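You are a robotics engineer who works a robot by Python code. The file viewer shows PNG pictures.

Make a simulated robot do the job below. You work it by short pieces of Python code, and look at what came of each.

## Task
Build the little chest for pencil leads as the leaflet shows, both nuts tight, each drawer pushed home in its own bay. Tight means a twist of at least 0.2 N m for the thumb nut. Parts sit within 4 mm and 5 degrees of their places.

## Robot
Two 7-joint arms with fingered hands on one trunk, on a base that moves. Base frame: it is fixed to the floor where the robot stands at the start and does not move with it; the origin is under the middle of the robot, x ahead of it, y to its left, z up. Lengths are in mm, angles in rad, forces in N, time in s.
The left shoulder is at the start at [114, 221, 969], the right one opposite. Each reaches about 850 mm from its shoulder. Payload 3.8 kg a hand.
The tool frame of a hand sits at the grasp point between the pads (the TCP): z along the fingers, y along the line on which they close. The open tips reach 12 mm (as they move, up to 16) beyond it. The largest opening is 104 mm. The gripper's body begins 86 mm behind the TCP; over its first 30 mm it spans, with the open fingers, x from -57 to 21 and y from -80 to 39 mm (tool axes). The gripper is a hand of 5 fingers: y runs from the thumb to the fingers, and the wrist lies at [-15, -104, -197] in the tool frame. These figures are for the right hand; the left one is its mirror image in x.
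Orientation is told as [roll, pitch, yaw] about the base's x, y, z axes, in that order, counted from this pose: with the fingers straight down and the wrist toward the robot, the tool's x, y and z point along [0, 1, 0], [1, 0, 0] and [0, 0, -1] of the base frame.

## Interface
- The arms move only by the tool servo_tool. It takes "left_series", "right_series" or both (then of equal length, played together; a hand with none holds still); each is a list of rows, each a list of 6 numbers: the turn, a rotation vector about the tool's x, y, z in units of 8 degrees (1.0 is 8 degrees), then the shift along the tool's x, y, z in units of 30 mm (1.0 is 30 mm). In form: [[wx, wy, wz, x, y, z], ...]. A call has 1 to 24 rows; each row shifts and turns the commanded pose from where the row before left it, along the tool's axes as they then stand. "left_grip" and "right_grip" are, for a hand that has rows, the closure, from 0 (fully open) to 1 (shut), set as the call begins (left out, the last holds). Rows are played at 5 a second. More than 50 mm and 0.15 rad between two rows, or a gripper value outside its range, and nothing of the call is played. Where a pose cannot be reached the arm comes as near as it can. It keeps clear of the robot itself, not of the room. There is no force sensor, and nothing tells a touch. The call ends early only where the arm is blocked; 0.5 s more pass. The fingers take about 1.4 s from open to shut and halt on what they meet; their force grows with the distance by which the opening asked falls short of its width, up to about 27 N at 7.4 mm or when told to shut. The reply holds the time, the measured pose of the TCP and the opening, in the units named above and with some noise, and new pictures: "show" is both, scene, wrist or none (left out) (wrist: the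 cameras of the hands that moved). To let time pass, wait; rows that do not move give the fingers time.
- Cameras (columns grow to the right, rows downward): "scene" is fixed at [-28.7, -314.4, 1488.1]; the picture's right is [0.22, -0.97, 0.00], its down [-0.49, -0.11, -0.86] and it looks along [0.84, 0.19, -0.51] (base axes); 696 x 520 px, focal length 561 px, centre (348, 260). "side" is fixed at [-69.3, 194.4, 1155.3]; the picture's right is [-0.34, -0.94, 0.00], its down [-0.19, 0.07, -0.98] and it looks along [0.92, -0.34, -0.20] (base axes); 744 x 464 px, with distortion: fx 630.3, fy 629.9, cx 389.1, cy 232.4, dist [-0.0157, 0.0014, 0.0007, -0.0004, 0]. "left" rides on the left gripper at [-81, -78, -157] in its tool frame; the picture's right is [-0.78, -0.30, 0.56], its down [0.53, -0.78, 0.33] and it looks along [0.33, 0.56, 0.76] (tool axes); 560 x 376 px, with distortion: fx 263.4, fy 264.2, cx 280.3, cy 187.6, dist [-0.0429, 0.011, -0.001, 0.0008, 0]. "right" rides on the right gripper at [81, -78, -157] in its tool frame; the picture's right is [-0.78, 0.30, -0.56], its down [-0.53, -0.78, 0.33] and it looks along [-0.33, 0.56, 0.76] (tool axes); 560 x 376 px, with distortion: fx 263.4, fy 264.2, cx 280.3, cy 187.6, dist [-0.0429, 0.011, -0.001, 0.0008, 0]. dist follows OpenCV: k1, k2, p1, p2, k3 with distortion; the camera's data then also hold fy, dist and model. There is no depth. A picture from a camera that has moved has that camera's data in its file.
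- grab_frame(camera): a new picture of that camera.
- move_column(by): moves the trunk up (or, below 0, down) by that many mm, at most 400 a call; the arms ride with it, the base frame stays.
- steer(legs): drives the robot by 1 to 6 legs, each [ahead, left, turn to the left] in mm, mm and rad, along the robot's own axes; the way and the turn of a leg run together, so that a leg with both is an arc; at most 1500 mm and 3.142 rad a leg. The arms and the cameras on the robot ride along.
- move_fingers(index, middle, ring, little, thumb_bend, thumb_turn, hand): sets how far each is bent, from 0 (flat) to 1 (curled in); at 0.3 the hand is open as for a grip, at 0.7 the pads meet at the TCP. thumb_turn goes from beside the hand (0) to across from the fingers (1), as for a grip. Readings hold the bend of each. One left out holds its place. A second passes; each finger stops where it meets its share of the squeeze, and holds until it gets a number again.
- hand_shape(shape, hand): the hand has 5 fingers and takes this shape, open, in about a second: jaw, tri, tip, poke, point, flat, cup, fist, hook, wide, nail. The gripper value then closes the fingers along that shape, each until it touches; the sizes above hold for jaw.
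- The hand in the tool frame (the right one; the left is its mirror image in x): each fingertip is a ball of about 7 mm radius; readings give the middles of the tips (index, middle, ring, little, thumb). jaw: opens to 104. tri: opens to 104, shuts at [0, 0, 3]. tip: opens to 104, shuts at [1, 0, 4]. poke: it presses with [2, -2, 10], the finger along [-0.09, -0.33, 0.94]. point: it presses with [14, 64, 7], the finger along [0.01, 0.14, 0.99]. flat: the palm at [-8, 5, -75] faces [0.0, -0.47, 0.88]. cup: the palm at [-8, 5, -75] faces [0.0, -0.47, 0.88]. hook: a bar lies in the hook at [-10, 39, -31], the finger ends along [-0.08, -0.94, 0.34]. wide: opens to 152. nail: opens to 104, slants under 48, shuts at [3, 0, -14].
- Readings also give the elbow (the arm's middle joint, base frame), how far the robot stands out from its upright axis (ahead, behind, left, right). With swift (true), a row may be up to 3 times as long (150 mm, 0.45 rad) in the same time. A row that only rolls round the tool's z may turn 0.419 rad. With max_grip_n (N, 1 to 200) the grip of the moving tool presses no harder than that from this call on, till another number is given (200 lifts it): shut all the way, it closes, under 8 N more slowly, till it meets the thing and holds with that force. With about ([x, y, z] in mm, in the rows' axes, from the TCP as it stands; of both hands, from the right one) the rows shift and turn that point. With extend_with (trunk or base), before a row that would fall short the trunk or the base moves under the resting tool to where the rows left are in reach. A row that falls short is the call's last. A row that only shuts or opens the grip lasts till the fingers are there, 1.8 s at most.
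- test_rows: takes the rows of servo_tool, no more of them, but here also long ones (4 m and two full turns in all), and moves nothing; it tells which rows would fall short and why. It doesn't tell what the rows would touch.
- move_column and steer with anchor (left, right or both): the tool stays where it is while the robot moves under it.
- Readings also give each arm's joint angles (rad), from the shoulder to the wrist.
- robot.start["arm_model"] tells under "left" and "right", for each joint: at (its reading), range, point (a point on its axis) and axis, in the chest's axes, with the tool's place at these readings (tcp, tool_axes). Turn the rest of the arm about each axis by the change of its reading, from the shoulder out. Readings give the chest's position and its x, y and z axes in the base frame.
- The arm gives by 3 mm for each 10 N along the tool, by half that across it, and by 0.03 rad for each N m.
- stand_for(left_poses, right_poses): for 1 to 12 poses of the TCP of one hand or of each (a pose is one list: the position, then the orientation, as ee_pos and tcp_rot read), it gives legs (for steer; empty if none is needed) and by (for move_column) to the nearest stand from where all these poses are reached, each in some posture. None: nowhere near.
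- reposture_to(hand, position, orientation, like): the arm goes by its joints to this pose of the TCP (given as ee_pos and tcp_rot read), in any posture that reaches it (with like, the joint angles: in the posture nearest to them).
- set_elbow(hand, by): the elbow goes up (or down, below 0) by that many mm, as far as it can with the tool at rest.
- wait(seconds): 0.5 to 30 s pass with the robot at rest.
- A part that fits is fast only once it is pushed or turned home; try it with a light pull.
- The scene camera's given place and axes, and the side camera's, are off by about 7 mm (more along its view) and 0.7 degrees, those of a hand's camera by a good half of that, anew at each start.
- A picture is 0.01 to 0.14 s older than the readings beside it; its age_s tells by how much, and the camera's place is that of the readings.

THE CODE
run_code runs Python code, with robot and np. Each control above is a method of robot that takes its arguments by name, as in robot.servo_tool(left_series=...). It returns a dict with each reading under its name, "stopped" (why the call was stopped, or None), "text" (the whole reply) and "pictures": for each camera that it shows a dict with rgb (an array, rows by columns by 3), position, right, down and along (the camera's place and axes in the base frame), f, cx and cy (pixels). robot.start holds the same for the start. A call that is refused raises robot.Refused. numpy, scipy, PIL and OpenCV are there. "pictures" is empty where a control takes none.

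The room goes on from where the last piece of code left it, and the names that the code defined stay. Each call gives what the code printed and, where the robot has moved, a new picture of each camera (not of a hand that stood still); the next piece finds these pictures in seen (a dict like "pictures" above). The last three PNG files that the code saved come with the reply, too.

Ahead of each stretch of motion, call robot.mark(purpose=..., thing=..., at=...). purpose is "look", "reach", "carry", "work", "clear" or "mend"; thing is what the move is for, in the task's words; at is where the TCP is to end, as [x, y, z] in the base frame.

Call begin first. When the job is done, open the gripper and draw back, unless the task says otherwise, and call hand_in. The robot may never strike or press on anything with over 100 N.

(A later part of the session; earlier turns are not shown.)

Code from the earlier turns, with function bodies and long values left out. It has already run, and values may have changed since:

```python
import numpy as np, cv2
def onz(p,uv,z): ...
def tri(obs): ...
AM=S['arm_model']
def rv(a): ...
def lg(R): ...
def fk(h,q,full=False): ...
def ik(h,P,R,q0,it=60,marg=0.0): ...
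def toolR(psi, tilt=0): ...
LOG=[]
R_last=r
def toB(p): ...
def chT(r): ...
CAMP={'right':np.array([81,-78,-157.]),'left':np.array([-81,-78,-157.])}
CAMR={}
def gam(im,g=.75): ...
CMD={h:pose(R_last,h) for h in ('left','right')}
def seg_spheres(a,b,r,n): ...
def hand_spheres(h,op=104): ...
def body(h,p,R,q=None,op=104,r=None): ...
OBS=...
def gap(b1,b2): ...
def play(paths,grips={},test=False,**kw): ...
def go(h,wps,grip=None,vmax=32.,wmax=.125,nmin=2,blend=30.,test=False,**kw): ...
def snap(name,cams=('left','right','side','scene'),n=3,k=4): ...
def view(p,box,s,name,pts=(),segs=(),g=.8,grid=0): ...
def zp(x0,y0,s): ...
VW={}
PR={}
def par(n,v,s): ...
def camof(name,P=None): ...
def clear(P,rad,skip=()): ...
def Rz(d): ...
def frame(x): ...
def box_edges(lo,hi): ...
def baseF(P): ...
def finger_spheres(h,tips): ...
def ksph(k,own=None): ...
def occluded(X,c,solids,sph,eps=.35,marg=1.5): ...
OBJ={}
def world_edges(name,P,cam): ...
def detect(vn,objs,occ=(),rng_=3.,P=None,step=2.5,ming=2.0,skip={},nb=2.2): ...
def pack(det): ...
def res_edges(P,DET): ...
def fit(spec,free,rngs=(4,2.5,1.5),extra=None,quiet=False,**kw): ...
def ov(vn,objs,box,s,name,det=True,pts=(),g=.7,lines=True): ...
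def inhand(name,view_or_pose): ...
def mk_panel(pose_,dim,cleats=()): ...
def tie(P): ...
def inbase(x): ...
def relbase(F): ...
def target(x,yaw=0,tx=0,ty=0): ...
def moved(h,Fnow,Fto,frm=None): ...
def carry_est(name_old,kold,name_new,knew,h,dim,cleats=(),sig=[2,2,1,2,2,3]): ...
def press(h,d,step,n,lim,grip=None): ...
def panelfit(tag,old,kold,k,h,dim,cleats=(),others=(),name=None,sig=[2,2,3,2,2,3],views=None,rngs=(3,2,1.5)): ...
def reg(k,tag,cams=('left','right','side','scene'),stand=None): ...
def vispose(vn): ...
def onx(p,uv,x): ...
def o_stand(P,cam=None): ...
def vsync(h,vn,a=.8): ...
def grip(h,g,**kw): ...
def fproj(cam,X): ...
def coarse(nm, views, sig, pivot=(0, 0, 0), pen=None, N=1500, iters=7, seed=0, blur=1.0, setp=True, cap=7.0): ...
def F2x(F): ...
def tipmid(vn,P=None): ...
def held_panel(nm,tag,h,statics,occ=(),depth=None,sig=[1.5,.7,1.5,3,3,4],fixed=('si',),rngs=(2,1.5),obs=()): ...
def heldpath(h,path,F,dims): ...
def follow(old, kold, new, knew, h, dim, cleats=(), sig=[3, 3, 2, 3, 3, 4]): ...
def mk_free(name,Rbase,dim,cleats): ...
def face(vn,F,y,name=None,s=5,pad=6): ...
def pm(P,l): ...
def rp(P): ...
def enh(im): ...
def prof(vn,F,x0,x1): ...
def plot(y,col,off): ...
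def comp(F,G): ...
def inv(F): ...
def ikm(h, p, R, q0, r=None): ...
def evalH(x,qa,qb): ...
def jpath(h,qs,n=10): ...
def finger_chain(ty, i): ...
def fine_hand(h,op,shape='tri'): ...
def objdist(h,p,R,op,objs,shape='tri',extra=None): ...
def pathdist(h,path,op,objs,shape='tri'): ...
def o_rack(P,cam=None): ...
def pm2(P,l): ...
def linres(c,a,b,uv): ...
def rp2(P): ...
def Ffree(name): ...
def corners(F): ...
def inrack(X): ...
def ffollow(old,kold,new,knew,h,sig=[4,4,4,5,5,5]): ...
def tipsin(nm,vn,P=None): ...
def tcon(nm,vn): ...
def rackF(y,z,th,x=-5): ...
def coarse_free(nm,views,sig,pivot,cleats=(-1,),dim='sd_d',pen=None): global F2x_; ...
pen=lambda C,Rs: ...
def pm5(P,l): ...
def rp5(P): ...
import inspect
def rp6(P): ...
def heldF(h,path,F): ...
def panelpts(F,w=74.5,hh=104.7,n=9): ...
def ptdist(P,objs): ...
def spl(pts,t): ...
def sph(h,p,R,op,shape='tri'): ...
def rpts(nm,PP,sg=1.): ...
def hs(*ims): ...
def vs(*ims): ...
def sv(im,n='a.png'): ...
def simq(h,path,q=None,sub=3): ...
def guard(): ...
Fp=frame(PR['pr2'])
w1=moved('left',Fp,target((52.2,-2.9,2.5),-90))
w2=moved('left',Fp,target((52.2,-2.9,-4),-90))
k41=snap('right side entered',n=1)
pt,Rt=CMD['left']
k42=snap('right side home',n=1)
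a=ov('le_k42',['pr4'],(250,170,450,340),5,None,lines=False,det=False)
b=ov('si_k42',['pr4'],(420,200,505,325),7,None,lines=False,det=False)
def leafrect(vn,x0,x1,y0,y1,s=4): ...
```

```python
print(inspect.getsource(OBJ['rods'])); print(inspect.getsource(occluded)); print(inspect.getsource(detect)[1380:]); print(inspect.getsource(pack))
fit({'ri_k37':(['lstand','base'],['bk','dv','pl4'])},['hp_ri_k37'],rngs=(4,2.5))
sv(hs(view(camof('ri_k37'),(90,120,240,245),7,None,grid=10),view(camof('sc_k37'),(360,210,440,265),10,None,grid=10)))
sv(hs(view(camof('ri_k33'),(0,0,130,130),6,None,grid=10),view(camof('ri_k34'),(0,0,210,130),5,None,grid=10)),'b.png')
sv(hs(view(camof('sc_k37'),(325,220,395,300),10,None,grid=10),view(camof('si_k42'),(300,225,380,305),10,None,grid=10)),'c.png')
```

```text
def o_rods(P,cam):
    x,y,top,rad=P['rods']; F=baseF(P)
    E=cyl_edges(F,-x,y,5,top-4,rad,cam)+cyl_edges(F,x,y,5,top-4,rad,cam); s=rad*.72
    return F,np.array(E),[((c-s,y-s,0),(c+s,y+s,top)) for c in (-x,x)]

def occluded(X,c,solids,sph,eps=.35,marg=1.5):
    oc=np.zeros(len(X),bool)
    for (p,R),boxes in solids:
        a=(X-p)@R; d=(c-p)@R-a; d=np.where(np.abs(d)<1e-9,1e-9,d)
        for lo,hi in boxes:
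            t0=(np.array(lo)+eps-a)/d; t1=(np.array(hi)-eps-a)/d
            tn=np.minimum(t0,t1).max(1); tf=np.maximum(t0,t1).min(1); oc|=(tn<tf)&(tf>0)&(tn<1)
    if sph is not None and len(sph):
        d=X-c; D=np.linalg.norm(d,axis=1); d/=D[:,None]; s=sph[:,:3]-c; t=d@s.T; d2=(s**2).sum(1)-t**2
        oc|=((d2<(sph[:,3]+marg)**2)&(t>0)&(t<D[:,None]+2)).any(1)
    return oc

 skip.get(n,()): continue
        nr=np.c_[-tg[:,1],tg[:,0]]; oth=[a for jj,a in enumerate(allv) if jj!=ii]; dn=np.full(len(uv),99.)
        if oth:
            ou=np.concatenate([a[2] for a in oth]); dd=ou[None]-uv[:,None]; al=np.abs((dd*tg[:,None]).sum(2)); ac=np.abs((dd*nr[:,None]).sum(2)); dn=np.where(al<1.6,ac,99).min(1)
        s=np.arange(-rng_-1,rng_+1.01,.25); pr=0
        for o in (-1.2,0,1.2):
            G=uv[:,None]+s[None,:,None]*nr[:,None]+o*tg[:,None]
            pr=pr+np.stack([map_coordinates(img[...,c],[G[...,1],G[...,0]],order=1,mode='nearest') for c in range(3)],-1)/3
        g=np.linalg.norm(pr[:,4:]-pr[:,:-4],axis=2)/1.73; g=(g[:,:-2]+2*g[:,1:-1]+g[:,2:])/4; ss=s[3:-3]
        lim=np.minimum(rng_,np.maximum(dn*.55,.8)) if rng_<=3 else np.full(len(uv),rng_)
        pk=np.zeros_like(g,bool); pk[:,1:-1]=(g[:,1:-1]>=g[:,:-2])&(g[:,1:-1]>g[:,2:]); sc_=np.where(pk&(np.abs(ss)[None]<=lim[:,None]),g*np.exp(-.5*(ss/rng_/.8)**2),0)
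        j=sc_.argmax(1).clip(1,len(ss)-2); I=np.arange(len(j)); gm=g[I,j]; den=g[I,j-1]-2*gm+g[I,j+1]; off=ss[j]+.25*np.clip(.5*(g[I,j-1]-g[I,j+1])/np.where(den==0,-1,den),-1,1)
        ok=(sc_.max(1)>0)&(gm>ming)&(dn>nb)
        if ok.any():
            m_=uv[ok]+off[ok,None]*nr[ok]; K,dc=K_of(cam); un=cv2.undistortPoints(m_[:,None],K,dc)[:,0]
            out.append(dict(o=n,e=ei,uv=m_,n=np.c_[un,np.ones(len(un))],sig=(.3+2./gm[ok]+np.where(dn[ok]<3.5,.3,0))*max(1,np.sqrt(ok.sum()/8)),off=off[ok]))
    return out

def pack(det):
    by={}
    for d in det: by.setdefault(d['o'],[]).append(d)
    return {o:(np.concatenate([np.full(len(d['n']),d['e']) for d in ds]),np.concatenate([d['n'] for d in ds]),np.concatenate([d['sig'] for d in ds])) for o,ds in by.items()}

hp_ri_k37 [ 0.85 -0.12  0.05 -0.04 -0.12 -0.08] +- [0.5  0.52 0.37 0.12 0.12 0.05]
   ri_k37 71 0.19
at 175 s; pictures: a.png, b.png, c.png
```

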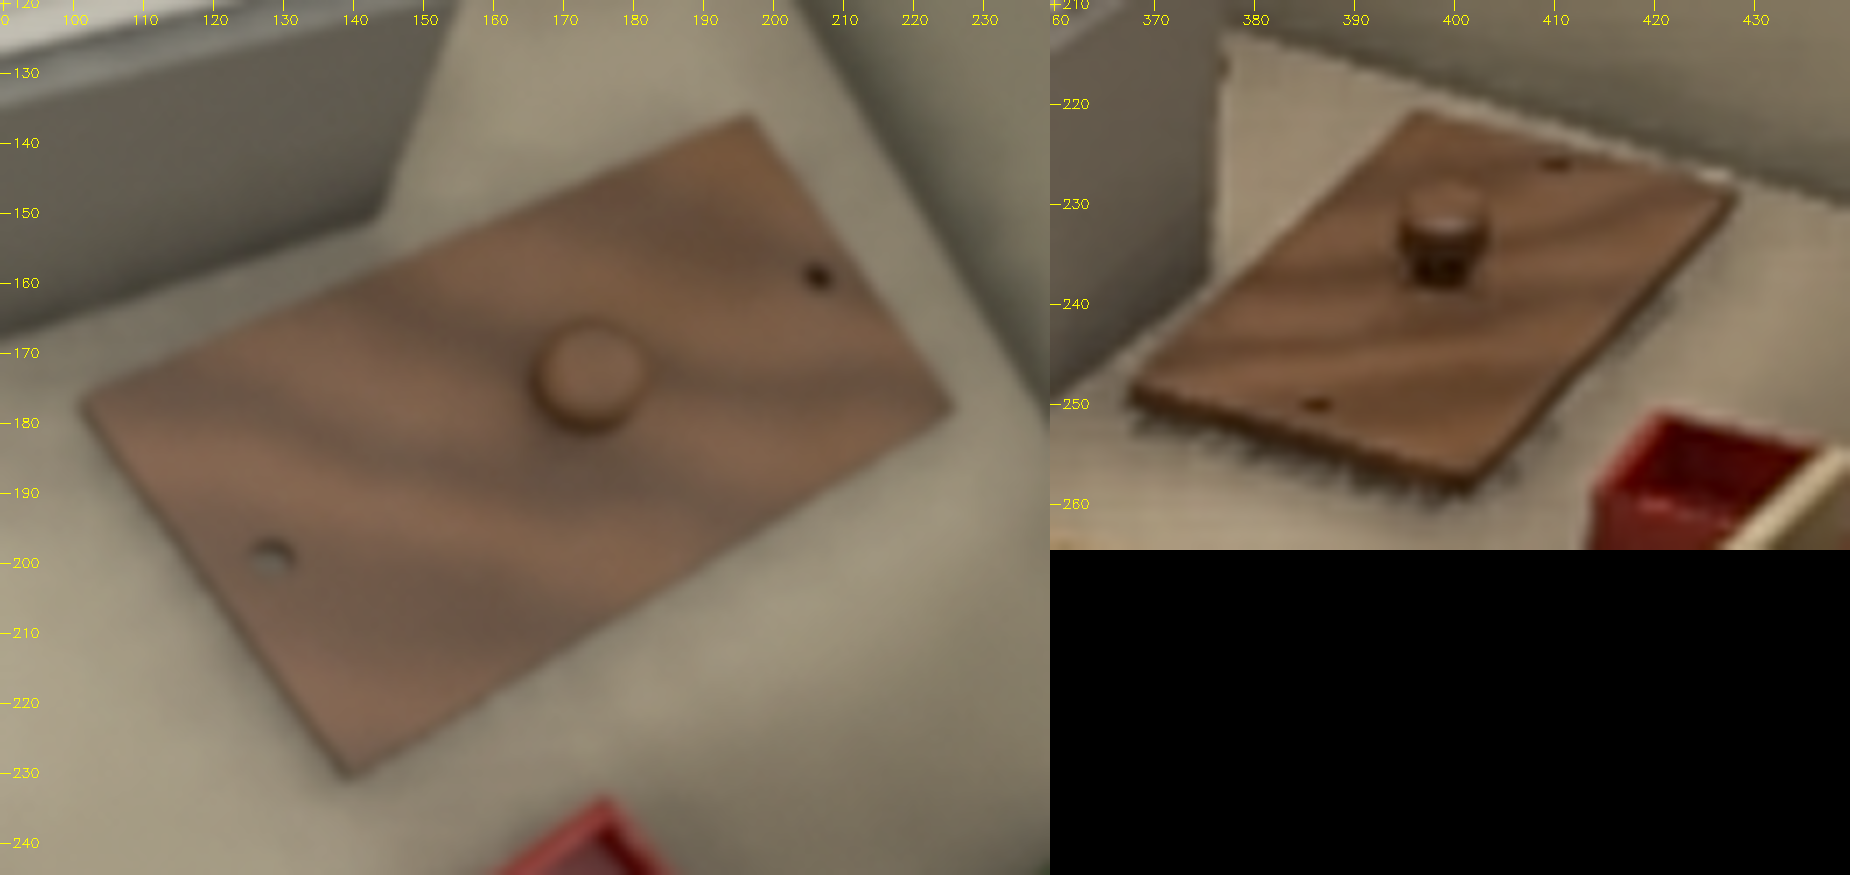

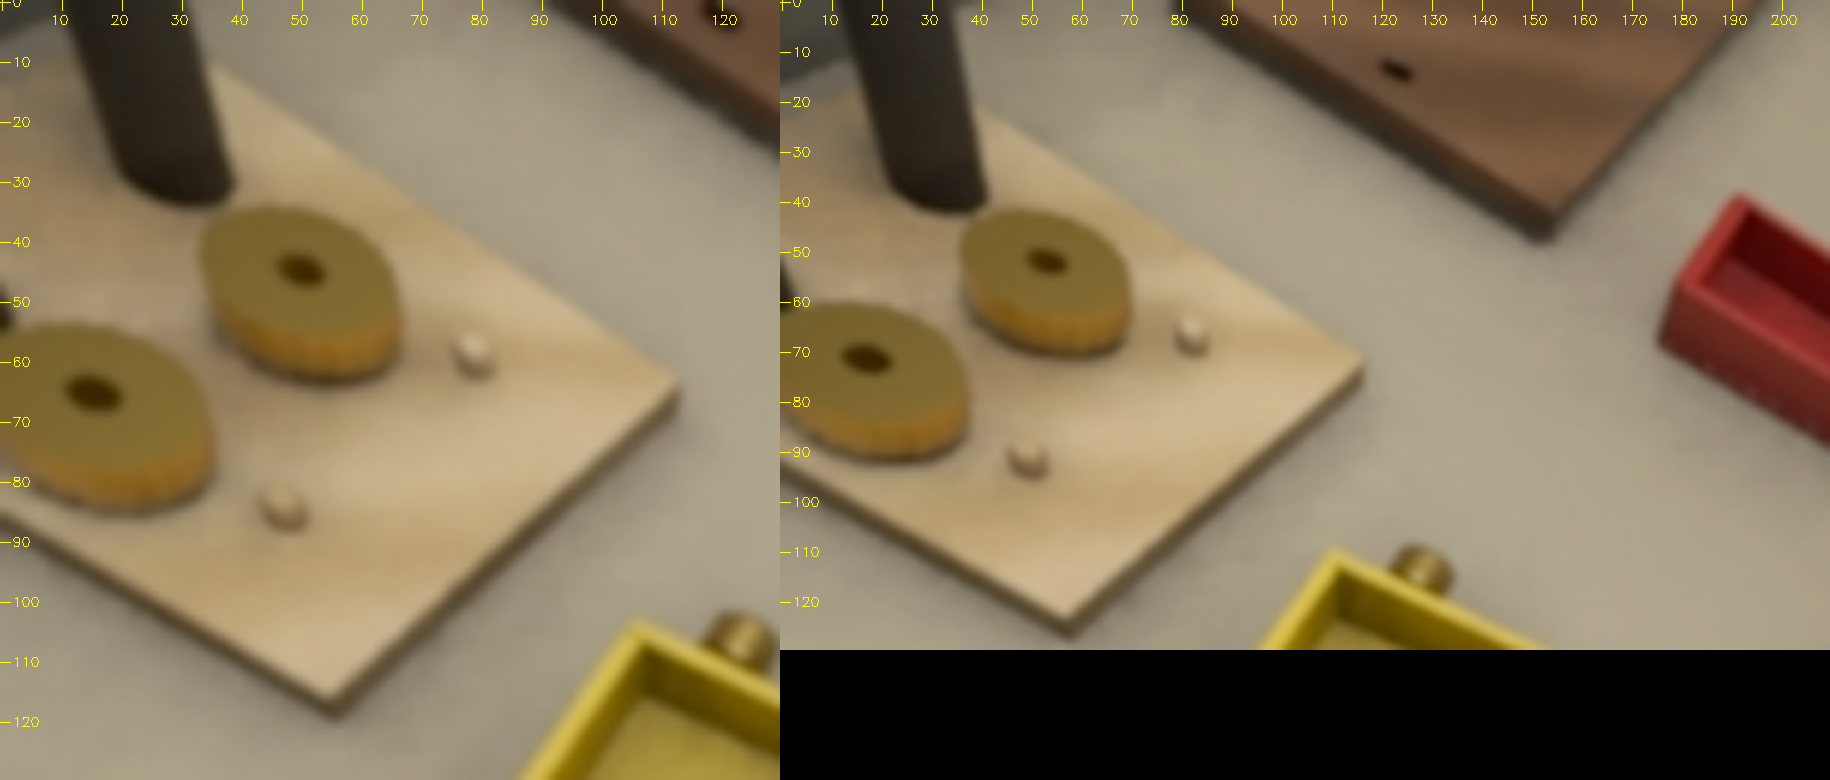

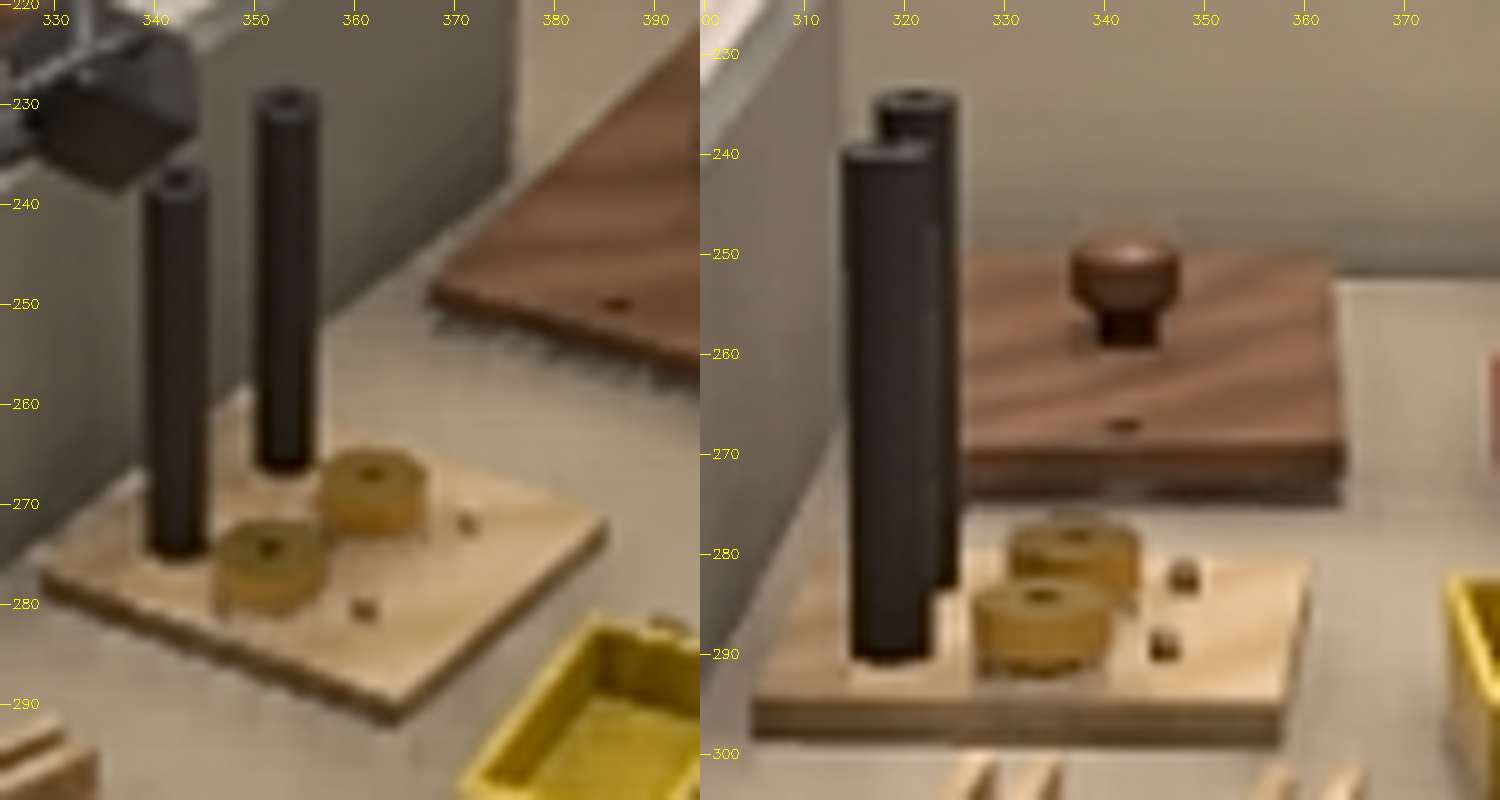

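```python
zr=zp(90,120,7); zc=zp(360,210,10); z33=zp(0,0,6); z34=zp(0,0,5); zs_=zp(325,220,10); zi=zp(300,225,10); z39=zp(180,270,5); z37=zp(0,0,3)
C=lambda v:camof(v)
def tr(nm,*o): X,e=tri([(C(v),uv) for v,uv in o]); print(nm,X,e); return X
s1=tr('sleeve1',('le_k39',z39(972-840,450)),('sc_k37',zs_(177,183)),('si_k42',zi(888-700,151)))
s2=tr('sleeve2',('le_k39',z39(948-840,275)),('sc_k37',zs_(286,104)),('si_k42',zi(916-700,99)),('ri_k37',z37(42,566)))
n1=tr('nut1',('le_k39',z39(1243-840,397)),('sc_k37',zs_(268,548)),('si_k42',zi(1041-700,597)),('ri_k33',z33(93,393)),('ri_k34',z34(866-780,359)))
n2=tr('nut2',('le_k39',z39(1218-840,263)),('sc_k37',zs_(371,474)),('si_k42',zi(1074-700,535)),('ri_k33',z33(301,270)),('ri_k34',z34(1047-780,262)),('ri_k37',z37(95,719)))
hl=tr('holeL',('ri_k37',zr(271,555)),('sc_k37',zc(1316-1050,404)),('si_k42',zi(1124-700,425)),('ri_k34',z34(1396-780,70)))
hr=tr('holeR',('ri_k37',zr(818,277)),('sc_k37',zc(1554-1050,163)))
kt=tr('knobtop',('ri_k37',zr(595,368)),('sc_k37',zc(1444-1050,204)),('si_k42',zi(1126-700,245)))
cs=[tr('c',('ri_k37',zr(*a)),('sc_k37',zc(b[0]-1050,b[1]))) for a,b in (((80,403),(1128,381)),((748,113),(1416,110)),((953,407),(1737,190)),((350,778),(1468,466)))]
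print(tr('FLtop',('ri_k34',z34(1545-780,213)),('si_k42',zi(1345-700,440))),tr('FLbot',('ri_k34',z34(1545-780,243)),('si_k42',zi(1345-700,483))))
print(tr('board',('ri_k33',z33(332,700)),('sc_k37',zs_(395,705)),('si_k42',zi(1283-700,700))))
```

```text
sleeve1 [309.33 329.08 905.95] [0.9, 0.6, 0.6]
sleeve2 [354.7  329.79 905.37] [1.3, 0.4, 0.8, 0.7]
nut1 [304.98 302.17 823.99] [0.3, 0.3, 0.7, 0.4, 0.2]
nut2 [343.61 299.75 824.02] [0.4, 0.5, 0.5, 0.1, 0.5, 0.6]
holeL [455.3  299.86 814.67] [0.8, 0.4, 0.9, 0.6]
holeR [595.9  309.66 816.45] [0.2, 0.2]
knobtop [525.76 304.54 836.01] [0.5, 0.8, 0.8]
c [440.01 343.26 815.16] [0.1, 0.1]
c [603.83 355.08 815.99] [0.5, 0.5]
c [611.1  265.38 814.42] [1.0, 1.0]
c [445.78 253.05 817.38] [0.0, 0.0]
FLtop [441.73 253.26 815.84] [0.4, 0.4]
FLbot [443.57 252.93 806.  ] [0.1, 0.1]
[441.73 253.26 815.84] [443.57 252.93 806.  ]
board [286.82 257.01 809.94] [0.3, 0.6, 0.3]
[286.82 257.01 809.94]
at 175 s; pictures: none, as the robot has not moved
```

```python
BL,BR,TL=PR['pt_lfBL'],PR['pt_lfBR'],PR['pt_lfTL']; ex=(BR-BL)/np.linalg.norm(BR-BL); ey=(TL-BL); ey-=ex*(ey@ex); ey/=np.linalg.norm(ey)
def bestviews(x,y,n=4):
    X=BL+x*ex+y*ey; out=[]
    for v in VW:
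        c=camof(v); d=X-c['position']
        if d@c['along']<30: continue
        Xc=c['Rc']@d
        if np.hypot(*Xc[:2])>1.3*Xc[2]: continue
        uv=fproj(c,np.array([X,X+ex,X+ey])); H_,W_=c['rgb'].shape[:2]
        if not(25<uv[0,0]<W_-25 and 25<uv[0,1]<H_-25): continue
        if VW[v].get('sph') is not None and occluded(X[None],c['position'],[],VW[v]['sph'],marg=10)[0]: continue
        out.append((round(float(np.sqrt(abs(np.cross(uv[1]-uv[0],uv[2]-uv[0])))),2),v))
    return sorted(out)[::-1][:n]
b6=bestviews(45,140,8); print(b6); b5=bestviews(365,225,6); print(b5)
sv(hs(*[leafrect(v,0,170,90,185,5) for _,v in (b6[0],b6[4])]))
sv(hs(*[leafrect(v,240,410,180,275,5) for _,v in (b5[0],b5[3])]),'b.png')
```

```text
[(1.43, 'le_k12'), (1.37, 'le_k19'), (1.37, 'le_k18'), (1.31, 'le_k11'), (1.24, 'lk1'), (1.24, 'le_k1'), (1.13, 'le_k22'), (1.13, 'le_k21')]
[(0.46, 'ri_k29'), (0.46, 'ri_k28'), (0.46, 'ri_k27'), (0.46, 'ri_k26'), (0.46, 'ri_k25'), (0.46, 'ri_k24')]
at 175 s; pictures: a.png, b.png
```

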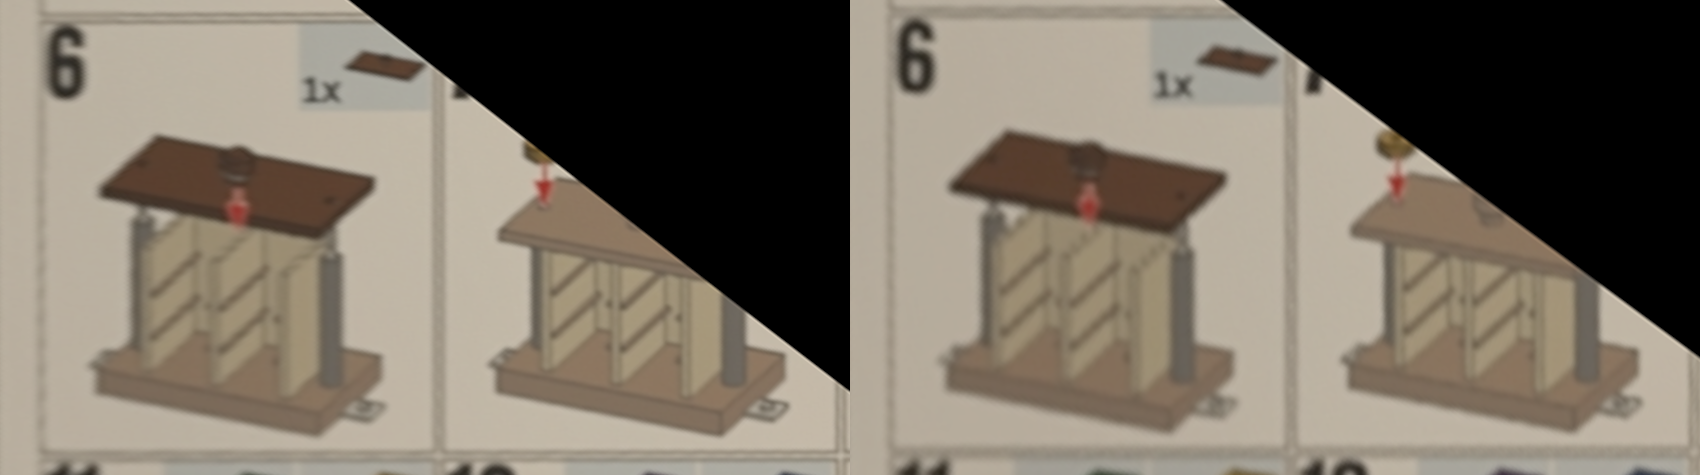

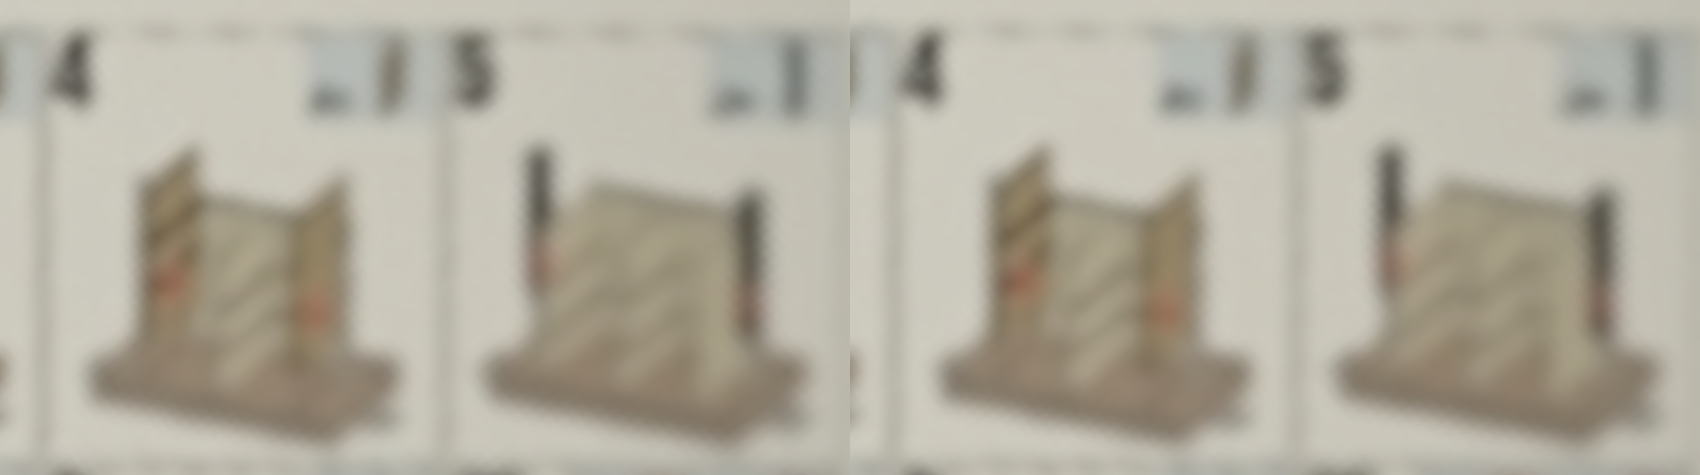

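```python
guard()
OBS['chest']=((234,38,801.),(349,124,913))
def handcam_at(h,p,R):
    d=PR['cam_'+h]; q=dict(VW[h[:2]+'_k42']['pic']); Rc=rv(np.radians(d[3:]))@CAMR[h]@R.T
    q.update(position=p+R@(CAMP[h]+d[:3]),right=Rc[0],down=Rc[1],along=Rc[2],Rc=Rc); return q
# right-hand poses to stay clear of
rodL,rodR=inbase((-71.2,-3.3,0)),inbase((71.2,-3.3,0))
qR=np.array(R_last['right_joint angles']); RB=[]
for rd in (rodL,rodR):
    for z in (905,935,1035):
        for ps in (125,90,45,0):
            p=np.r_[rd[:2],z]; R=toolR(ps); b=ikm('right',p,R,[2.2,.7,-1.8,1.9,-1.5,1.7,-.2-np.radians(ps)*1.15])
            if z!=1035: print(rd[0].round(),z,ps,None if b is None else (round(b[0],2),b[1]))
            RB.append(sph('right',p,R,25))
RBall=(np.concatenate([b[0] for b in RB]),np.concatenate([b[1] for b in RB]))
KP=np.array([inbase(x) for x in [(sx*71,-3,z) for sx in (-1,1) for z in (0,120,150)]+[(sx*52,-40,z) for sx in (-1,0,1) for z in (0,95)]])
cs_,csc=camof('si_k42')['position'],camof('sc_k42')['position']; print(cs_,csc)
def obs_cost(x,verbose=False):
    p=x[:3]; R=toolR(x[3],x[4])@rv([0,0,np.radians(x[5])])
    b=ikm('left',p,R,[1.0,.3,-.9,1.9,1.5,-.6,-.8])
    if b is None: return 1e3
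    mg,q=b; B=body('left',p,R,q,18); H_=sph('left',p,R,18); cam=handcam_at('left',p,R); uv=fproj(cam,KP)
    S=np.c_[H_[0],H_[1]]; oc=occluded(KP,cam['position'],[],S[:-3],marg=4).mean(); out=np.maximum(0,np.maximum(np.abs(uv[:,0]-280)-255,np.abs(uv[:,1]-188)-165)).max()
    SB=np.c_[B[0],B[1]]; os_=occluded(KP,cs_,[],SB,marg=10).mean(); oc2=occluded(KP,csc,[],SB,marg=5).mean()
    cl=min(clear(*B).values()); g=gap(H_,RBall); dist=np.linalg.norm(KP.mean(0)-cam['position']); rot=np.linalg.norm(lg(CMD['left'][1].T@R))
    c=dist/100+10*oc+out/10+10*os_+1.5*oc2+max(0,40-cl)/5+max(0,45-g)/5+max(0,.4-mg)*10+rot*.4
    if verbose: print(x.round(),dict(cost=round(c,2),cam=cam['position'].round(),dist=round(dist),oc=oc,out=round(out),side=os_,scene=oc2,cl=round(cl),g=round(g),mg=round(mg,2),rot=round(np.degrees(rot)),q=q))
    return c
g_=np.random.default_rng(1); mu=np.array([130,0,930,-30,70,0.]); sg=np.array([50,50,50,25,20,25.]); pop=[]
for it in range(6):
    X=mu+sg*g_.normal(size=(90,6)); pop=sorted(pop+[(obs_cost(x),tuple(x)) for x in X])[:12]; E=np.array([b for _,b in pop]); mu=E.mean(0); sg=E.std(0)+sg*.25
for _,x in pop[:4]: obs_cost(np.array(x),True)
```

```text
220.0 905 125 (0.16, array([ 1.97,  1.24, -1.8 ,  2.35, -1.87,  0.93, -2.58]))
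220.0 905 90 (0.08, array([ 2.11,  1.06, -1.93,  2.43, -2.15,  1.28, -1.7 ]))
220.0 905 45 (0.25, array([ 2.19,  0.69, -1.98,  2.27, -1.89,  1.68, -0.87]))
220.0 905 0 (0.1, array([ 2.13,  0.49, -1.95,  1.95, -1.49,  1.9 , -0.25]))
220.0 935 125 (0.17, array([ 2.02,  1.24, -1.75,  2.34, -1.77,  0.99, -2.61]))
220.0 935 90 (0.09, array([ 2.16,  1.07, -1.87,  2.42, -2.04,  1.31, -1.75]))
220.0 935 45 (0.25, array([ 2.25,  0.71, -1.94,  2.26, -1.82,  1.71, -0.91]))
220.0 935 0 (0.06, array([ 2.17,  0.5 , -1.91,  1.95, -1.45,  1.95, -0.28]))
363.0 905 125 None
363.0 905 90 (0.11, array([ 2.14,  1.6 , -1.95,  2.41, -2.06,  1.13, -2.26]))
363.0 905 45 (0.13, array([ 2.24,  1.26, -2.08,  2.38, -2.13,  1.61, -1.29]))
363.0 905 0 (0.11, array([ 2.2 ,  0.95, -2.06,  2.11, -1.74,  1.9 , -0.54]))
363.0 935 125 None
363.0 935 90 (0.11, array([ 2.19,  1.59, -1.9 ,  2.4 , -1.97,  1.19, -2.3 ]))
363.0 935 45 (0.14, array([ 2.29,  1.26, -2.02,  2.38, -2.05,  1.66, -1.33]))
363.0 935 0 (0.06, array([ 2.25,  0.96, -2.02,  2.11, -1.7 ,  1.95, -0.58]))
[-794.35  195.22 1158.96] [-574.45 -266.28 1485.8 ]
[191. -38. 907.  -9. 128. -24.] {'cost': np.float64(3.57), 'cam': array([148., -94., 724.]), 'dist': 266, 'oc': np.float64(0.0), 'out': 0, 'side': np.float64(0.0), 'scene': np.float64(0.0), 'cl': 64, 'g': 73, 'mg': 0.54, 'rot': 131, 'q': array([-0.21,  0.14, -0.79,  1.84, -0.35,  0.88, -1.52])}
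[230. -33. 892. -13. 107. -17.] {'cost': np.float64(3.58), 'cam': array([ 155., -143.,  748.]), 'dist': 282, 'oc': np.float64(0.0), 'out': 0, 'side': np.float64(0.0), 'scene': np.float64(0.0), 'cl': 59, 'g': 68, 'mg': 0.45, 'rot': 110, 'q': array([-0.39,  0.05, -0.8 ,  2.02, -0.69,  0.44, -1.17])}
[226. -52. 903. -25. 116. -23.] {'cost': np.float64(3.59), 'cam': array([ 152., -126.,  738.]), 'dist': 276, 'oc': np.float64(0.0), 'out': 0, 'side': np.float64(0.0), 'scene': np.float64(0.0), 'cl': 74, 'g': 79, 'mg': 0.56, 'rot': 118, 'q': array([ 0.01,  0.35, -1.03,  1.95, -0.07,  0.6 , -1.45])}
[210. -45. 913. -23. 123.  -3.] {'cost': np.float64(3.66), 'cam': array([111., -99., 753.]), 'dist': 276, 'oc': np.float64(0.0), 'out': 0, 'side': np.float64(0.0), 'scene': np.float64(0.0), 'cl': 62, 'g': 74, 'mg': 0.45, 'rot': 127, 'q': array([-0.14,  0.33, -0.89,  2.07, -0.41,  0.47, -1.5 ])}
at 175 s; pictures: none, as the robot has not moved
```

```python
guard()
print({k:v for k,v in R_last.items() if 'stand' in k or 'out' in k or 'base' in k or 'column' in k or 'extent' in k}); print(R_last['text'][:1800])
c0,Rc=chT(R_last); print(c0,Rc)
def ikst(h,p,R,st,q0,mgs=(.02,.12,.25,.4,.55)):
    # st: base u,v,heading, chest z
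    Rs=Rz(st[2]); cc=np.array([st[0],st[1],st[3]])+Rs@[31,0,0]; P=Rs.T@(np.array(p)-cc); Rr=Rs.T@R; q=np.array(q0,float); best=(-1,q); m=AM[h]
    for mg in mgs:
        q2,e=ik(h,P,Rr,q,it=40,marg=mg)
        if e>1e-3: break
        q=q2; best=(float(min(np.r_[q-m['lo'],m['hi']-q])),q)
    return best
import time; t0=time.time()
seedR=lambda ps:[2.0,.7,-1.7,1.7,-1.5,1.5,-.2-np.radians(ps)*1.05]
for st in [(65,-353,88,1111),(65,-353,88,1200),(65,-440,88,1111),(65,-440,88,1200),(0,-400,88,1200),(-60,-380,88,1200),(0,-380,70,1200),(150,-440,88,1200)]:
    row=[]
    for rd in (rodL,rodR): row.append([round(ikst('right',np.r_[rd[:2],935],toolR(ps),st,seedR(ps))[0],2) for ps in (150,130,110,90,45,0,-20,-40,-60)])
    oth=[round(ikst('right',p,toolR(ps),st,seedR(ps))[0],2) for p,ps in (((355,329,900),20),((305,302,818),60),((526,305,825),60),((45,150,821),0),((115,60,821),0),((265,20,848),0),((318,20,880),0))]
    print(st,row,oth)
print(time.time()-t0)
```

```text
{'stands out': [574.0, 361.0, 335.0, 541.0]}
t: 175.3
left_ee_pos: [964.6, -295.4, 905.4]
left_tcp_rot: [-0.055, -0.044, -0.286]
left_gripper_width: 0.1
left_shape: tri
left_bend: [0.68, 0.7, 1.0, 1.0, 0.69, 1.0]
left_fingertips: [[-9.7, 4.9, 5.6], [9.1, 6.4, 2.8], [24.8, -5.5, -65.7], [36.9, -4.9, -70.4], [0.0, -9.8, 3.2]]
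left_joint angles: [1.777, -0.108, -1.614, 1.173, 1.805, -0.867, -0.234]
left_elbow: [533.9, -233.5, 1106.2]
right_ee_pos: [1103.2, -273.3, 1061.0]
right_tcp_rot: [-0.001, -0.006, 0.169]
right_gripper_width: 15.4
right_shape: tri
right_bend: [0.64, 0.64, 0.95, 0.96, 0.64, 1.0]
right_fingertips: [[8.0, 14.9, 4.3], [-7.7, 14.4, 3.6], [-24.9, -6.9, -56.0], [-36.2, -7.8, -62.3], [0.1, -15.1, 2.7]]
right_joint angles: [2.595, 1.073, -2.147, 1.782, -1.831, 1.684, -1.597]
right_elbow: [1046.2, -629.9, 1212.7]
trunk travel left (down, up): [-185.0, 271.0]
robot x, y, heading: [545.5, -618.2, 1.178]
stands out: [574.0, 361.0, 335.0, 541.0]
chest position: [554.8, -595.6, 1112.2]
chest axes: [[0.382, 0.9045, -0.1897], [-0.9212, 0.389, -0.0001], [0.0737, 0.1748, 0.9818]]
[  68.29 -323.15 1112.2 ] [[ 0.04 -1.    0.01]
 [ 0.98  0.04  0.19]
 [-0.19 -0.    0.98]]
(65, -353, 88, 1111) [[-1, 0.18, 0.1, 0.07, 0.23, 0.07, 0.02, 0.02, 0.02], [-1, -1, 0.19, 0.1, 0.12, 0.05, 0.12, 0.12, -1]] [0.52, 0.55, 0.58, 0.19, 0.2, 0.17, 0.1]
(65, -353, 88, 1200) [[-1, 0.2, 0.12, 0.1, 0.26, 0.19, 0.15, 0.14, 0.15], [-1, -1, 0.21, 0.13, 0.15, 0.2, 0.14, 0.11, 0.1]] [0.5, 0.49, 0.53, 0.14, 0.32, 0.3, 0.25]
(65, -440, 88, 1111) [[-1, 0.1, 0.43, 0.39, 0.39, 0.11, 0.02, 0.02, -1], [-1, -1, 0.16, 0.42, 0.45, 0.14, 0.05, 0.12, -1]] [-1, 0.62, -1, -1, 0.22, 0.21, 0.17]
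(65, -440, 88, 1200) [[-1, 0.16, 0.45, 0.42, 0.5, 0.23, 0.15, 0.1, 0.07], [-1, -1, 0.23, 0.44, 0.46, 0.29, 0.19, 0.12, 0.07]] [-1, 0.56, -1, -1, 0.33, 0.34, 0.31]
(0, -400, 88, 1200) [[-1, -1, 0.31, 0.25, 0.35, 0.23, 0.16, 0.12, 0.1], [-1, -1, -1, 0.38, 0.35, 0.28, 0.19, 0.12, 0.08]] [-1, 0.54, -1, 0.28, 0.35, 0.34, 0.3]
(-60, -380, 88, 1200) [[-1, -1, 0.29, 0.21, 0.25, 0.22, 0.16, 0.11, 0.09], [-1, -1, -1, 0.31, 0.35, 0.3, 0.2, 0.12, 0.07]] [0.51, 0.53, -1, 0.37, 0.37, 0.33, 0.31]
(0, -380, 70, 1200) [[-1, -1, 0.5, 0.45, 0.54, 0.28, 0.19, 0.11, 0.07], [-1, -1, -1, 0.56, 0.51, 0.37, 0.26, 0.16, 0.08]] [-1, 0.23, -1, -1, 0.24, 0.38, 0.37]
(150, -440, 88, 1200) [[-1, 0.45, 0.5, 0.5, 0.46, 0.2, 0.12, 0.07, 0.05], [-1, -1, 0.45, 0.4, 0.48, 0.25, 0.17, 0.11, 0.07]] [-1, 0.37, 0.3, -1, 0.09, 0.31, 0.28]
2.389845371246338
at 175 s; pictures: none, as the robot has not moved
```

```python
seen_=set()
for l in [robot.start]+LOG:
    try:
        x,y,h=l['robot x, y, heading']; c=np.array(l['chest position']); ax=np.array(l['chest axes']); d=(c[:2]-[x,y])@[np.cos(h),np.sin(h)]
        key=(round(c[2]/8)*8)
        if key not in seen_: seen_.add(key); print(l['t'],round(c[2]),round(d),round(float(np.degrees(np.arcsin(-ax[0,2]))),1),l['trunk travel left (down, up)'],l['stands out'])
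    except Exception as e: pass
print(AM['right'])
```

```text
0.0 984 75 21.6 [-75.0, 381.0] [641.0, 316.0, 444.0, 513.0]
8.8 1203 -6 5.0 [-275.0, 181.0] [640.0, 361.0, 391.0, 496.0]
25.4 1204 -5 5.0 [-275.0, 181.0] [548.0, 361.0, 335.0, 496.0]
47.3 1114 24 10.9 [-185.0, 271.0] [566.0, 361.0, 335.0, 505.0]
{'at': [2.73895, 0.94108, -1.25192, 1.51582, -1.50308, 2.00992, -2.53788], 'range': [[-1.15192, 2.96706], [-0.40143, 2.56563], [-2.56563, 2.56563], [0.03491, 2.51327], [-2.86234, 2.86234], [-2.00713, 2.00713], [-3.00197, 3.00197]], 'point': [[39.6, -152.1, 0.1], [39.6, -221.1, 0.2], [59.8, -291.9, 47.6], [107.3, -440.5, 182.9], [116.6, -411.4, 287.6], [122.2, -296.7, 478.8], [169.1, -296.8, 450.2]], 'axis': [[0.0, -1.0, 0.0], [0.9202, 0.0, -0.3916], [0.2306, -0.8082, 0.5419], [-0.973, -0.1846, 0.1387], [0.0247, 0.514, 0.8574], [-0.2949, 0.8233, -0.485], [0.854, -0.0005, -0.5202]], 'slides': [False, False, False, False, False, False, False], 'tcp': [292.0, -281.8, 334.0], 'tool_axes': [[0.0005, 1.0, -0.0002], [0.9294, -0.0003, 0.369], [0.369, -0.0004, -0.9294]], 'P': array([[  39.6, -152.1,    0.1],
       [  39.6, -221.1,    0.2],
       [  59.8, -291.9,   47.6],
       [ 107.3, -440.5,  182.9],
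       [ 116.6, -411.4,  287.6],
       [ 122.2, -296.7,  478.8],
       [ 169.1, -296.8,  450.2]]), 'A': array([[ 0.  , -1.  ,  0.  ],
       [ 0.92,  0.  , -0.39],
       [ 0.23, -0.81,  0.54],
       [-0.97, -0.18,  0.14],
       [ 0.02,  0.51,  0.86],
       [-0.29,  0.82, -0.48],
       [ 0.85, -0.  , -0.52]]), 'Rt': array([[ 0.  ,  0.93,  0.37],
       [ 1.  , -0.  , -0.  ],
       [-0.  ,  0.37, -0.93]]), 'lo': array([-1.15, -0.4 , -2.57,  0.03, -2.86, -2.01, -3.  ]), 'hi': array([2.97, 2.57, 2.57, 2.51, 2.86, 2.01, 3.  ])}
at 175 s; pictures: none, as the robot has not moved
```

```python
def chest_of(st):
    z=st[3]; d=np.interp(z,[909,984,1113,1203,1290,1385],[112,75,27,-6,-27,-35]); a=np.interp(z,[909,984,1113,1203,1290,1385],[29,21.6,10.9,5,1,0])
    return np.array([st[0],st[1],z])+Rz(st[2])@[d,0,0],Rz(st[2])@rv([0,np.radians(a),0])
def ikst(h,p,R,st,q0,mgs=(.02,.12,.25,.4,.55)):
    cc,Rs=chest_of(st); P=Rs.T@(np.array(p)-cc); Rr=Rs.T@R; q=np.array(q0,float); best=(-1,q); m=AM[h]
    for mg in mgs:
        q2,e=ik(h,P,Rr,q,it=40,marg=mg)
        if e>1e-3: break
        q=q2; best=(float(min(np.r_[q-m['lo'],m['hi']-q])),q)
    return best
def elbow_of(h,q,st): cc,Rs=chest_of(st); return cc+Rs@fk(h,q,True)[2][3]
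for st in [(65,-353,88,1111),(65,-353,88,1160),(65,-353,88,1200),(65,-353,88,1250),(65,-353,88,1300),(65,-400,88,1200),(0,-380,88,1200),(-60,-360,88,1200),(120,-400,88,1200)]:
    row=[];eb=0
    for rd in (rodL,rodR):
        b=[ikst('right',np.r_[rd[:2],935],toolR(ps),st,seedR(ps)) for ps in (130,110,90,45,0,-20,-40,-60)]; row.append([round(x[0],2) for x in b]); eb=max(eb,max(elbow_of('right',x[1],st)[0] for x in b if x[0]>0))
    oth=[round(ikst('right',p,toolR(ps),st,seedR(ps))[0],2) for p,ps in (((355,329,900),20),((305,302,818),60),((526,305,825),60),((526,305,825),20),((45,150,821),0),((115,60,821),0),((265,20,848),0),((318,20,880),0))]
    print(st,row,oth,round(eb))
```

```text
(65, -353, 88, 1111) [[0.2, 0.11, 0.09, 0.25, 0.02, 0.02, 0.25, 0.02], [-1, 0.19, 0.12, 0.14, 0.12, 0.12, 0.12, -1]] [0.49, 0.62, 0.67, 0.57, 0.15, 0.14, 0.12, 0.06] 582
(65, -353, 88, 1160) [[0.25, 0.18, 0.15, 0.31, 0.11, 0.05, 0.03, 0.04], [-1, 0.22, 0.18, 0.2, 0.13, 0.05, 0.12, 0.02]] [0.57, 0.57, 0.64, 0.56, 0.16, 0.23, 0.21, 0.16] 581
(65, -353, 88, 1200) [[0.26, 0.25, 0.22, 0.38, 0.18, 0.13, 0.1, 0.1], [-1, 0.26, 0.25, 0.28, 0.22, 0.14, 0.09, 0.07]] [0.5, 0.55, 0.63, -1, 0.06, 0.3, 0.29, 0.25] 579
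(65, -353, 88, 1250) [[0.29, 0.35, 0.32, 0.44, 0.27, 0.21, 0.18, 0.17], [-1, 0.33, 0.35, 0.37, 0.32, 0.25, 0.2, 0.17]] [-1, 0.53, -1, -1, -1, 0.37, 0.38, 0.35] 574
(65, -353, 88, 1300) [[0.34, 0.37, 0.28, 0.39, 0.35, 0.29, 0.25, 0.24], [-1, 0.44, 0.35, 0.35, 0.4, 0.35, 0.29, 0.26]] [-1, 0.25, -1, -1, -1, 0.33, 0.34, 0.34] 567
(65, -400, 88, 1200) [[0.16, 0.43, 0.4, 0.47, 0.21, 0.13, 0.08, 0.05], [-1, 0.23, 0.42, 0.46, 0.26, 0.17, 0.1, 0.05]] [-1, 0.61, -1, -1, -1, 0.31, 0.31, 0.28] 571
(0, -380, 88, 1200) [[-1, 0.36, 0.31, 0.41, 0.22, 0.14, 0.09, 0.07], [-1, -1, 0.44, 0.41, 0.28, 0.18, 0.11, 0.06]] [-1, 0.6, -1, -1, 0.25, 0.33, 0.33, 0.29] 514
(-60, -360, 88, 1200) [[-1, 0.33, 0.26, 0.31, 0.22, 0.15, 0.09, 0.07], [-1, -1, 0.32, 0.41, 0.3, 0.2, 0.12, 0.06]] [-1, 0.59, -1, -1, 0.36, 0.34, 0.34, 0.31] 455
(120, -400, 88, 1200) [[0.35, 0.46, 0.45, 0.45, 0.19, 0.11, 0.07, 0.05], [-1, 0.45, 0.38, 0.47, 0.24, 0.15, 0.09, 0.06]] [-1, 0.54, 0.16, -1, -1, 0.23, 0.3, 0.27] 615
at 175 s; pictures: none, as the robot has not moved
```

```python
guard(); STn=(65,-353,88,1182)
def body_st(h,p,R,q,op,st):
    P,rad=hand_spheres(h,op); P=np.array(p)+P@R.T; cc,Rs=chest_of(st); ps=cc+fk(h,q,True)[2]@Rs.T
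    ex=seg_spheres(ps[3],ps[5],45,6)+[(ps[3],72)]+seg_spheres(ps[1],ps[3],55,5)[1:]
    return np.r_[P,[a for a,_ in ex]],np.r_[rad,[b for _,b in ex]]
RB=[sph('right',np.r_[rd[:2],z],toolR(ps),25) for rd in (rodL,rodR) for z in (905,935,1035) for ps in ((125,90,45,0,-30,-60) if z==935 else (110,60,20))]
RBall=(np.concatenate([b[0] for b in RB]),np.concatenate([b[1] for b in RB]))
def obs_cost(x,verbose=False):
    p=x[:3]; R=toolR(x[3],x[4])@rv([0,0,np.radians(x[5])])
    mg,q=ikst('left',p,R,STn,[1.4,.2,-1.3,1.7,1.6,-.8,-.5],mgs=(.02,.25,.45))
    if mg<0: return 1e3
    B=body_st('left',p,R,q,18,STn); H_=sph('left',p,R,18); cam=handcam_at('left',p,R); uv=fproj(cam,KP)
    S=np.c_[H_[0],H_[1]]; oc=occluded(KP,cam['position'],[],S[:-3],marg=4).mean(); out=np.maximum(0,np.maximum(np.abs(uv[:,0]-280)-255,np.abs(uv[:,1]-188)-165)).max()
    SB=np.c_[B[0],B[1]]; os_=occluded(KP,cs_,[],SB,marg=10).mean(); oc2=occluded(KP,csc,[],SB,marg=5).mean()
    cl=min(clear(*B).values()); g=gap(H_,RBall); dist=np.linalg.norm(KP.mean(0)-cam['position']); rot=np.linalg.norm(lg(CMD['left'][1].T@R))
    c=dist/150+10*oc+out/10+10*os_+.7*oc2+max(0,45-cl)/5+max(0,45-g)/5+max(0,.4-mg)*10+rot*.8+max(0,900-cam['position'][2])/20
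    if verbose: print(x.round(),dict(cost=round(c,2),cam=cam['position'].round(),dist=round(dist),oc=oc,out=round(out),side=os_,scene=oc2,cl=round(cl),g=round(g),mg=round(mg,2),rot=round(np.degrees(rot)),q=q))
    return c
for seed in (1,2):
    g_=np.random.default_rng(seed); mu=np.array([120,-10,920,-20,55,0.]); sg=np.array([50,50,50,25,20,25.]); pop=[]
    for it in range(7):
        X=mu+sg*g_.normal(size=(110,6)); pop=sorted(pop+[(obs_cost(x),tuple(x)) for x in X])[:12]; E=np.array([b for _,b in pop]); mu=E.mean(0); sg=E.std(0)+sg*.25
    for _,x in pop[:2]: obs_cost(np.array(x),True)
```

```text
[173. -22. 906.  -8.  62. -88.] {'cost': np.float64(3.31), 'cam': array([ 226., -210.,  912.]), 'dist': 279, 'oc': np.float64(0.0), 'out': 0, 'side': np.float64(0.0), 'scene': np.float64(0.16666666666666666), 'cl': 66, 'g': 53, 'mg': 0.54, 'rot': 95, 'q': array([-0.15,  0.18, -1.15,  1.97, -1.85, -0.98,  1.49])}
[186. -70. 867. -26.  50. -94.] {'cost': np.float64(3.35), 'cam': array([ 193., -259.,  919.]), 'dist': 335, 'oc': np.float64(0.0), 'out': 0, 'side': np.float64(0.0), 'scene': np.float64(0.0), 'cl': 77, 'g': 96, 'mg': 0.4, 'rot': 80, 'q': array([-0.22,  0.31, -1.15,  2.11, -1.55, -0.8 ,  1.4 ])}
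[ 139.  -45.  901.  -28.   59. -123.] {'cost': np.float64(3.99), 'cam': array([ 166., -227.,  968.]), 'dist': 324, 'oc': np.float64(0.0), 'out': 0, 'side': np.float64(0.0), 'scene': np.float64(0.0), 'cl': 90, 'g': 89, 'mg': 0.36, 'rot': 104, 'q': array([-0.56,  0.14, -0.88,  2.15, -2.  , -0.67,  2.04])}
[ 135.    6.  930.  -66.   81. -118.] {'cost': np.float64(4.23), 'cam': array([  30., -159.,  929.]), 'dist': 344, 'oc': np.float64(0.0), 'out': 6, 'side': np.float64(0.0), 'scene': np.float64(0.16666666666666666), 'cl': 61, 'g': 52, 'mg': 0.51, 'rot': 90, 'q': array([ 0.49,  0.79, -1.37,  2.01,  1.14,  0.8 , -0.11])}
at 175 s; pictures: none, as the robot has not moved
```

```python
for seed,mu in ((1,[120,-10,950,-30,45,0.]),(2,[100,200,1000,-70,20,0.])):
    g_=np.random.default_rng(seed); mu=np.array(mu); sg=np.array([50,50,50,25,20,1e-3]); pop=[]
    for it in range(7):
        X=mu+sg*g_.normal(size=(110,6)); pop=sorted(pop+[(obs_cost(x),tuple(x)) for x in X])[:12]; E=np.array([b for _,b in pop]); mu=E.mean(0); sg=E.std(0)+sg*.25
    for _,x in pop[:2]: obs_cost(np.array(x),True)
```

```text
[128. -30. 929. -68.  69.  -0.] {'cost': np.float64(4.29), 'cam': array([-67., -28., 908.]), 'dist': 370, 'oc': np.float64(0.0), 'out': 1, 'side': np.float64(0.0), 'scene': np.float64(0.3333333333333333), 'cl': 104, 'g': 73, 'mg': 0.39, 'rot': 97, 'q': array([ 0.75,  0.9 , -1.1 ,  2.13,  2.1 , -0.79, -2.6 ])}
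[ 90. -37. 930. -72.  67.  -0.] {'cost': np.float64(5.3), 'cam': array([-105.,  -23.,  916.]), 'dist': 406, 'oc': np.float64(0.0), 'out': 5, 'side': np.float64(0.0), 'scene': np.float64(0.25), 'cl': 121, 'g': 96, 'mg': 0.35, 'rot': 98, 'q': array([ 0.71,  0.99, -1.02,  2.14,  2.18, -0.93, -2.65])}
[  9. 177. 929. -21.   5.   0.] {'cost': np.float64(3.28), 'cam': array([ -96.,  114., 1081.]), 'dist': 437, 'oc': np.float64(0.0), 'out': 0, 'side': np.float64(0.0), 'scene': np.float64(0.0), 'cl': 105, 'g': 57, 'mg': 0.66, 'rot': 26, 'q': array([ 1.38,  0.6 , -1.26,  1.34,  1.88, -1.35, -1.29])}
[ 52. 187. 905. -32.  -2.  -0.] {'cost': np.float64(3.4), 'cam': array([ -52.,  162., 1069.]), 'dist': 402, 'oc': np.float64(0.0), 'out': 0, 'side': np.float64(0.0), 'scene': np.float64(0.3333333333333333), 'cl': 78, 'g': 53, 'mg': 0.46, 'rot': 35, 'q': array([ 1.44,  0.27, -1.32,  0.89,  1.92, -1.55, -1.49])}
at 175 s; pictures: none, as the robot has not moved
```

```python
guard()
par('dr_d',[42,70,24,3],[3,3,3,1])   # width, length, height, wall ; frame: origin middle of the front face's foot, y into the drawer
def mk_drawer(name,pose_=None):
    def f(P,cam=None):
        w,l,hh,t=P['dr_d']; lo,hi=(-w/2,0,0),(w/2,l,hh); E=box_edges(lo,hi)
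        a,b,c_,d=-w/2+t,w/2-t,t,l-t
        E+=[((a,c_,hh),(b,c_,hh)),((b,c_,hh),(b,d,hh)),((b,d,hh),(a,d,hh)),((a,d,hh),(a,c_,hh))]
        sol=[((-w/2,0,0),(a,l,hh)),((b,0,0),(w/2,l,hh)),((-w/2,0,0),(w/2,t,hh)),((-w/2,d,0),(w/2,l,hh)),((-w/2,0,0),(w/2,l,2))]
        return (frame(P[name]) if pose_ is None else pose_(P)),np.array(E),sol
    return f
z37=zp(0,0,3); c37=camof('ri_k37')
def from_corners(c,FL,FR,BR_,BL_,z=825):
    P=np.array([onz(c,u,z) for u in (FL,FR,BR_,BL_)]); y=(P[2]+P[3]-P[0]-P[1])/2; print('len',np.linalg.norm(y).round(1),'w',np.linalg.norm(P[0]-P[1]).round(1),np.linalg.norm(P[2]-P[3]).round(1))
    return np.r_[(P[0,:2]+P[1,:2])/2,801,0,0,np.degrees(np.arctan2(-y[0],y[1]))]
DR0={'red':from_corners(c37,z37(547,882),z37(620,817),z37(528,703),z37(450,765)),
     'blue':from_corners(c37,z37(720,1055),z37(780,992),z37(706,873),z37(642,930))}
print(DR0)
sv(hs(view(camof('le_k40'),(240,95,390,225),6,None,grid=10),view(camof('ri_k34'),(165,30,320,170),6,None,grid=10)))
sv(hs(view(camof('ri_k37'),(135,55,190,120),12,None,grid=10),view(camof('ri_k34'),(60,100,165,200),8,None,grid=10)),'b.png')
sv(hs(view(camof('si_k42'),(365,240,440,315),10,None,grid=10),view(camof('sc_k30'),(410,230,520,305),10,None,grid=10)),'c.png')
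```

```text
len 69.8 w 43.6 43.7
len 71.1 w 41.1 41.0
{'red': array([468.97, 151.34, 801.  ,   0.  ,   0.  ,   6.76]), 'blue': array([490.57,  33.06, 801.  ,   0.  ,   0.  ,  -0.74])}
at 175 s; pictures: a.png, b.png, c.png
```

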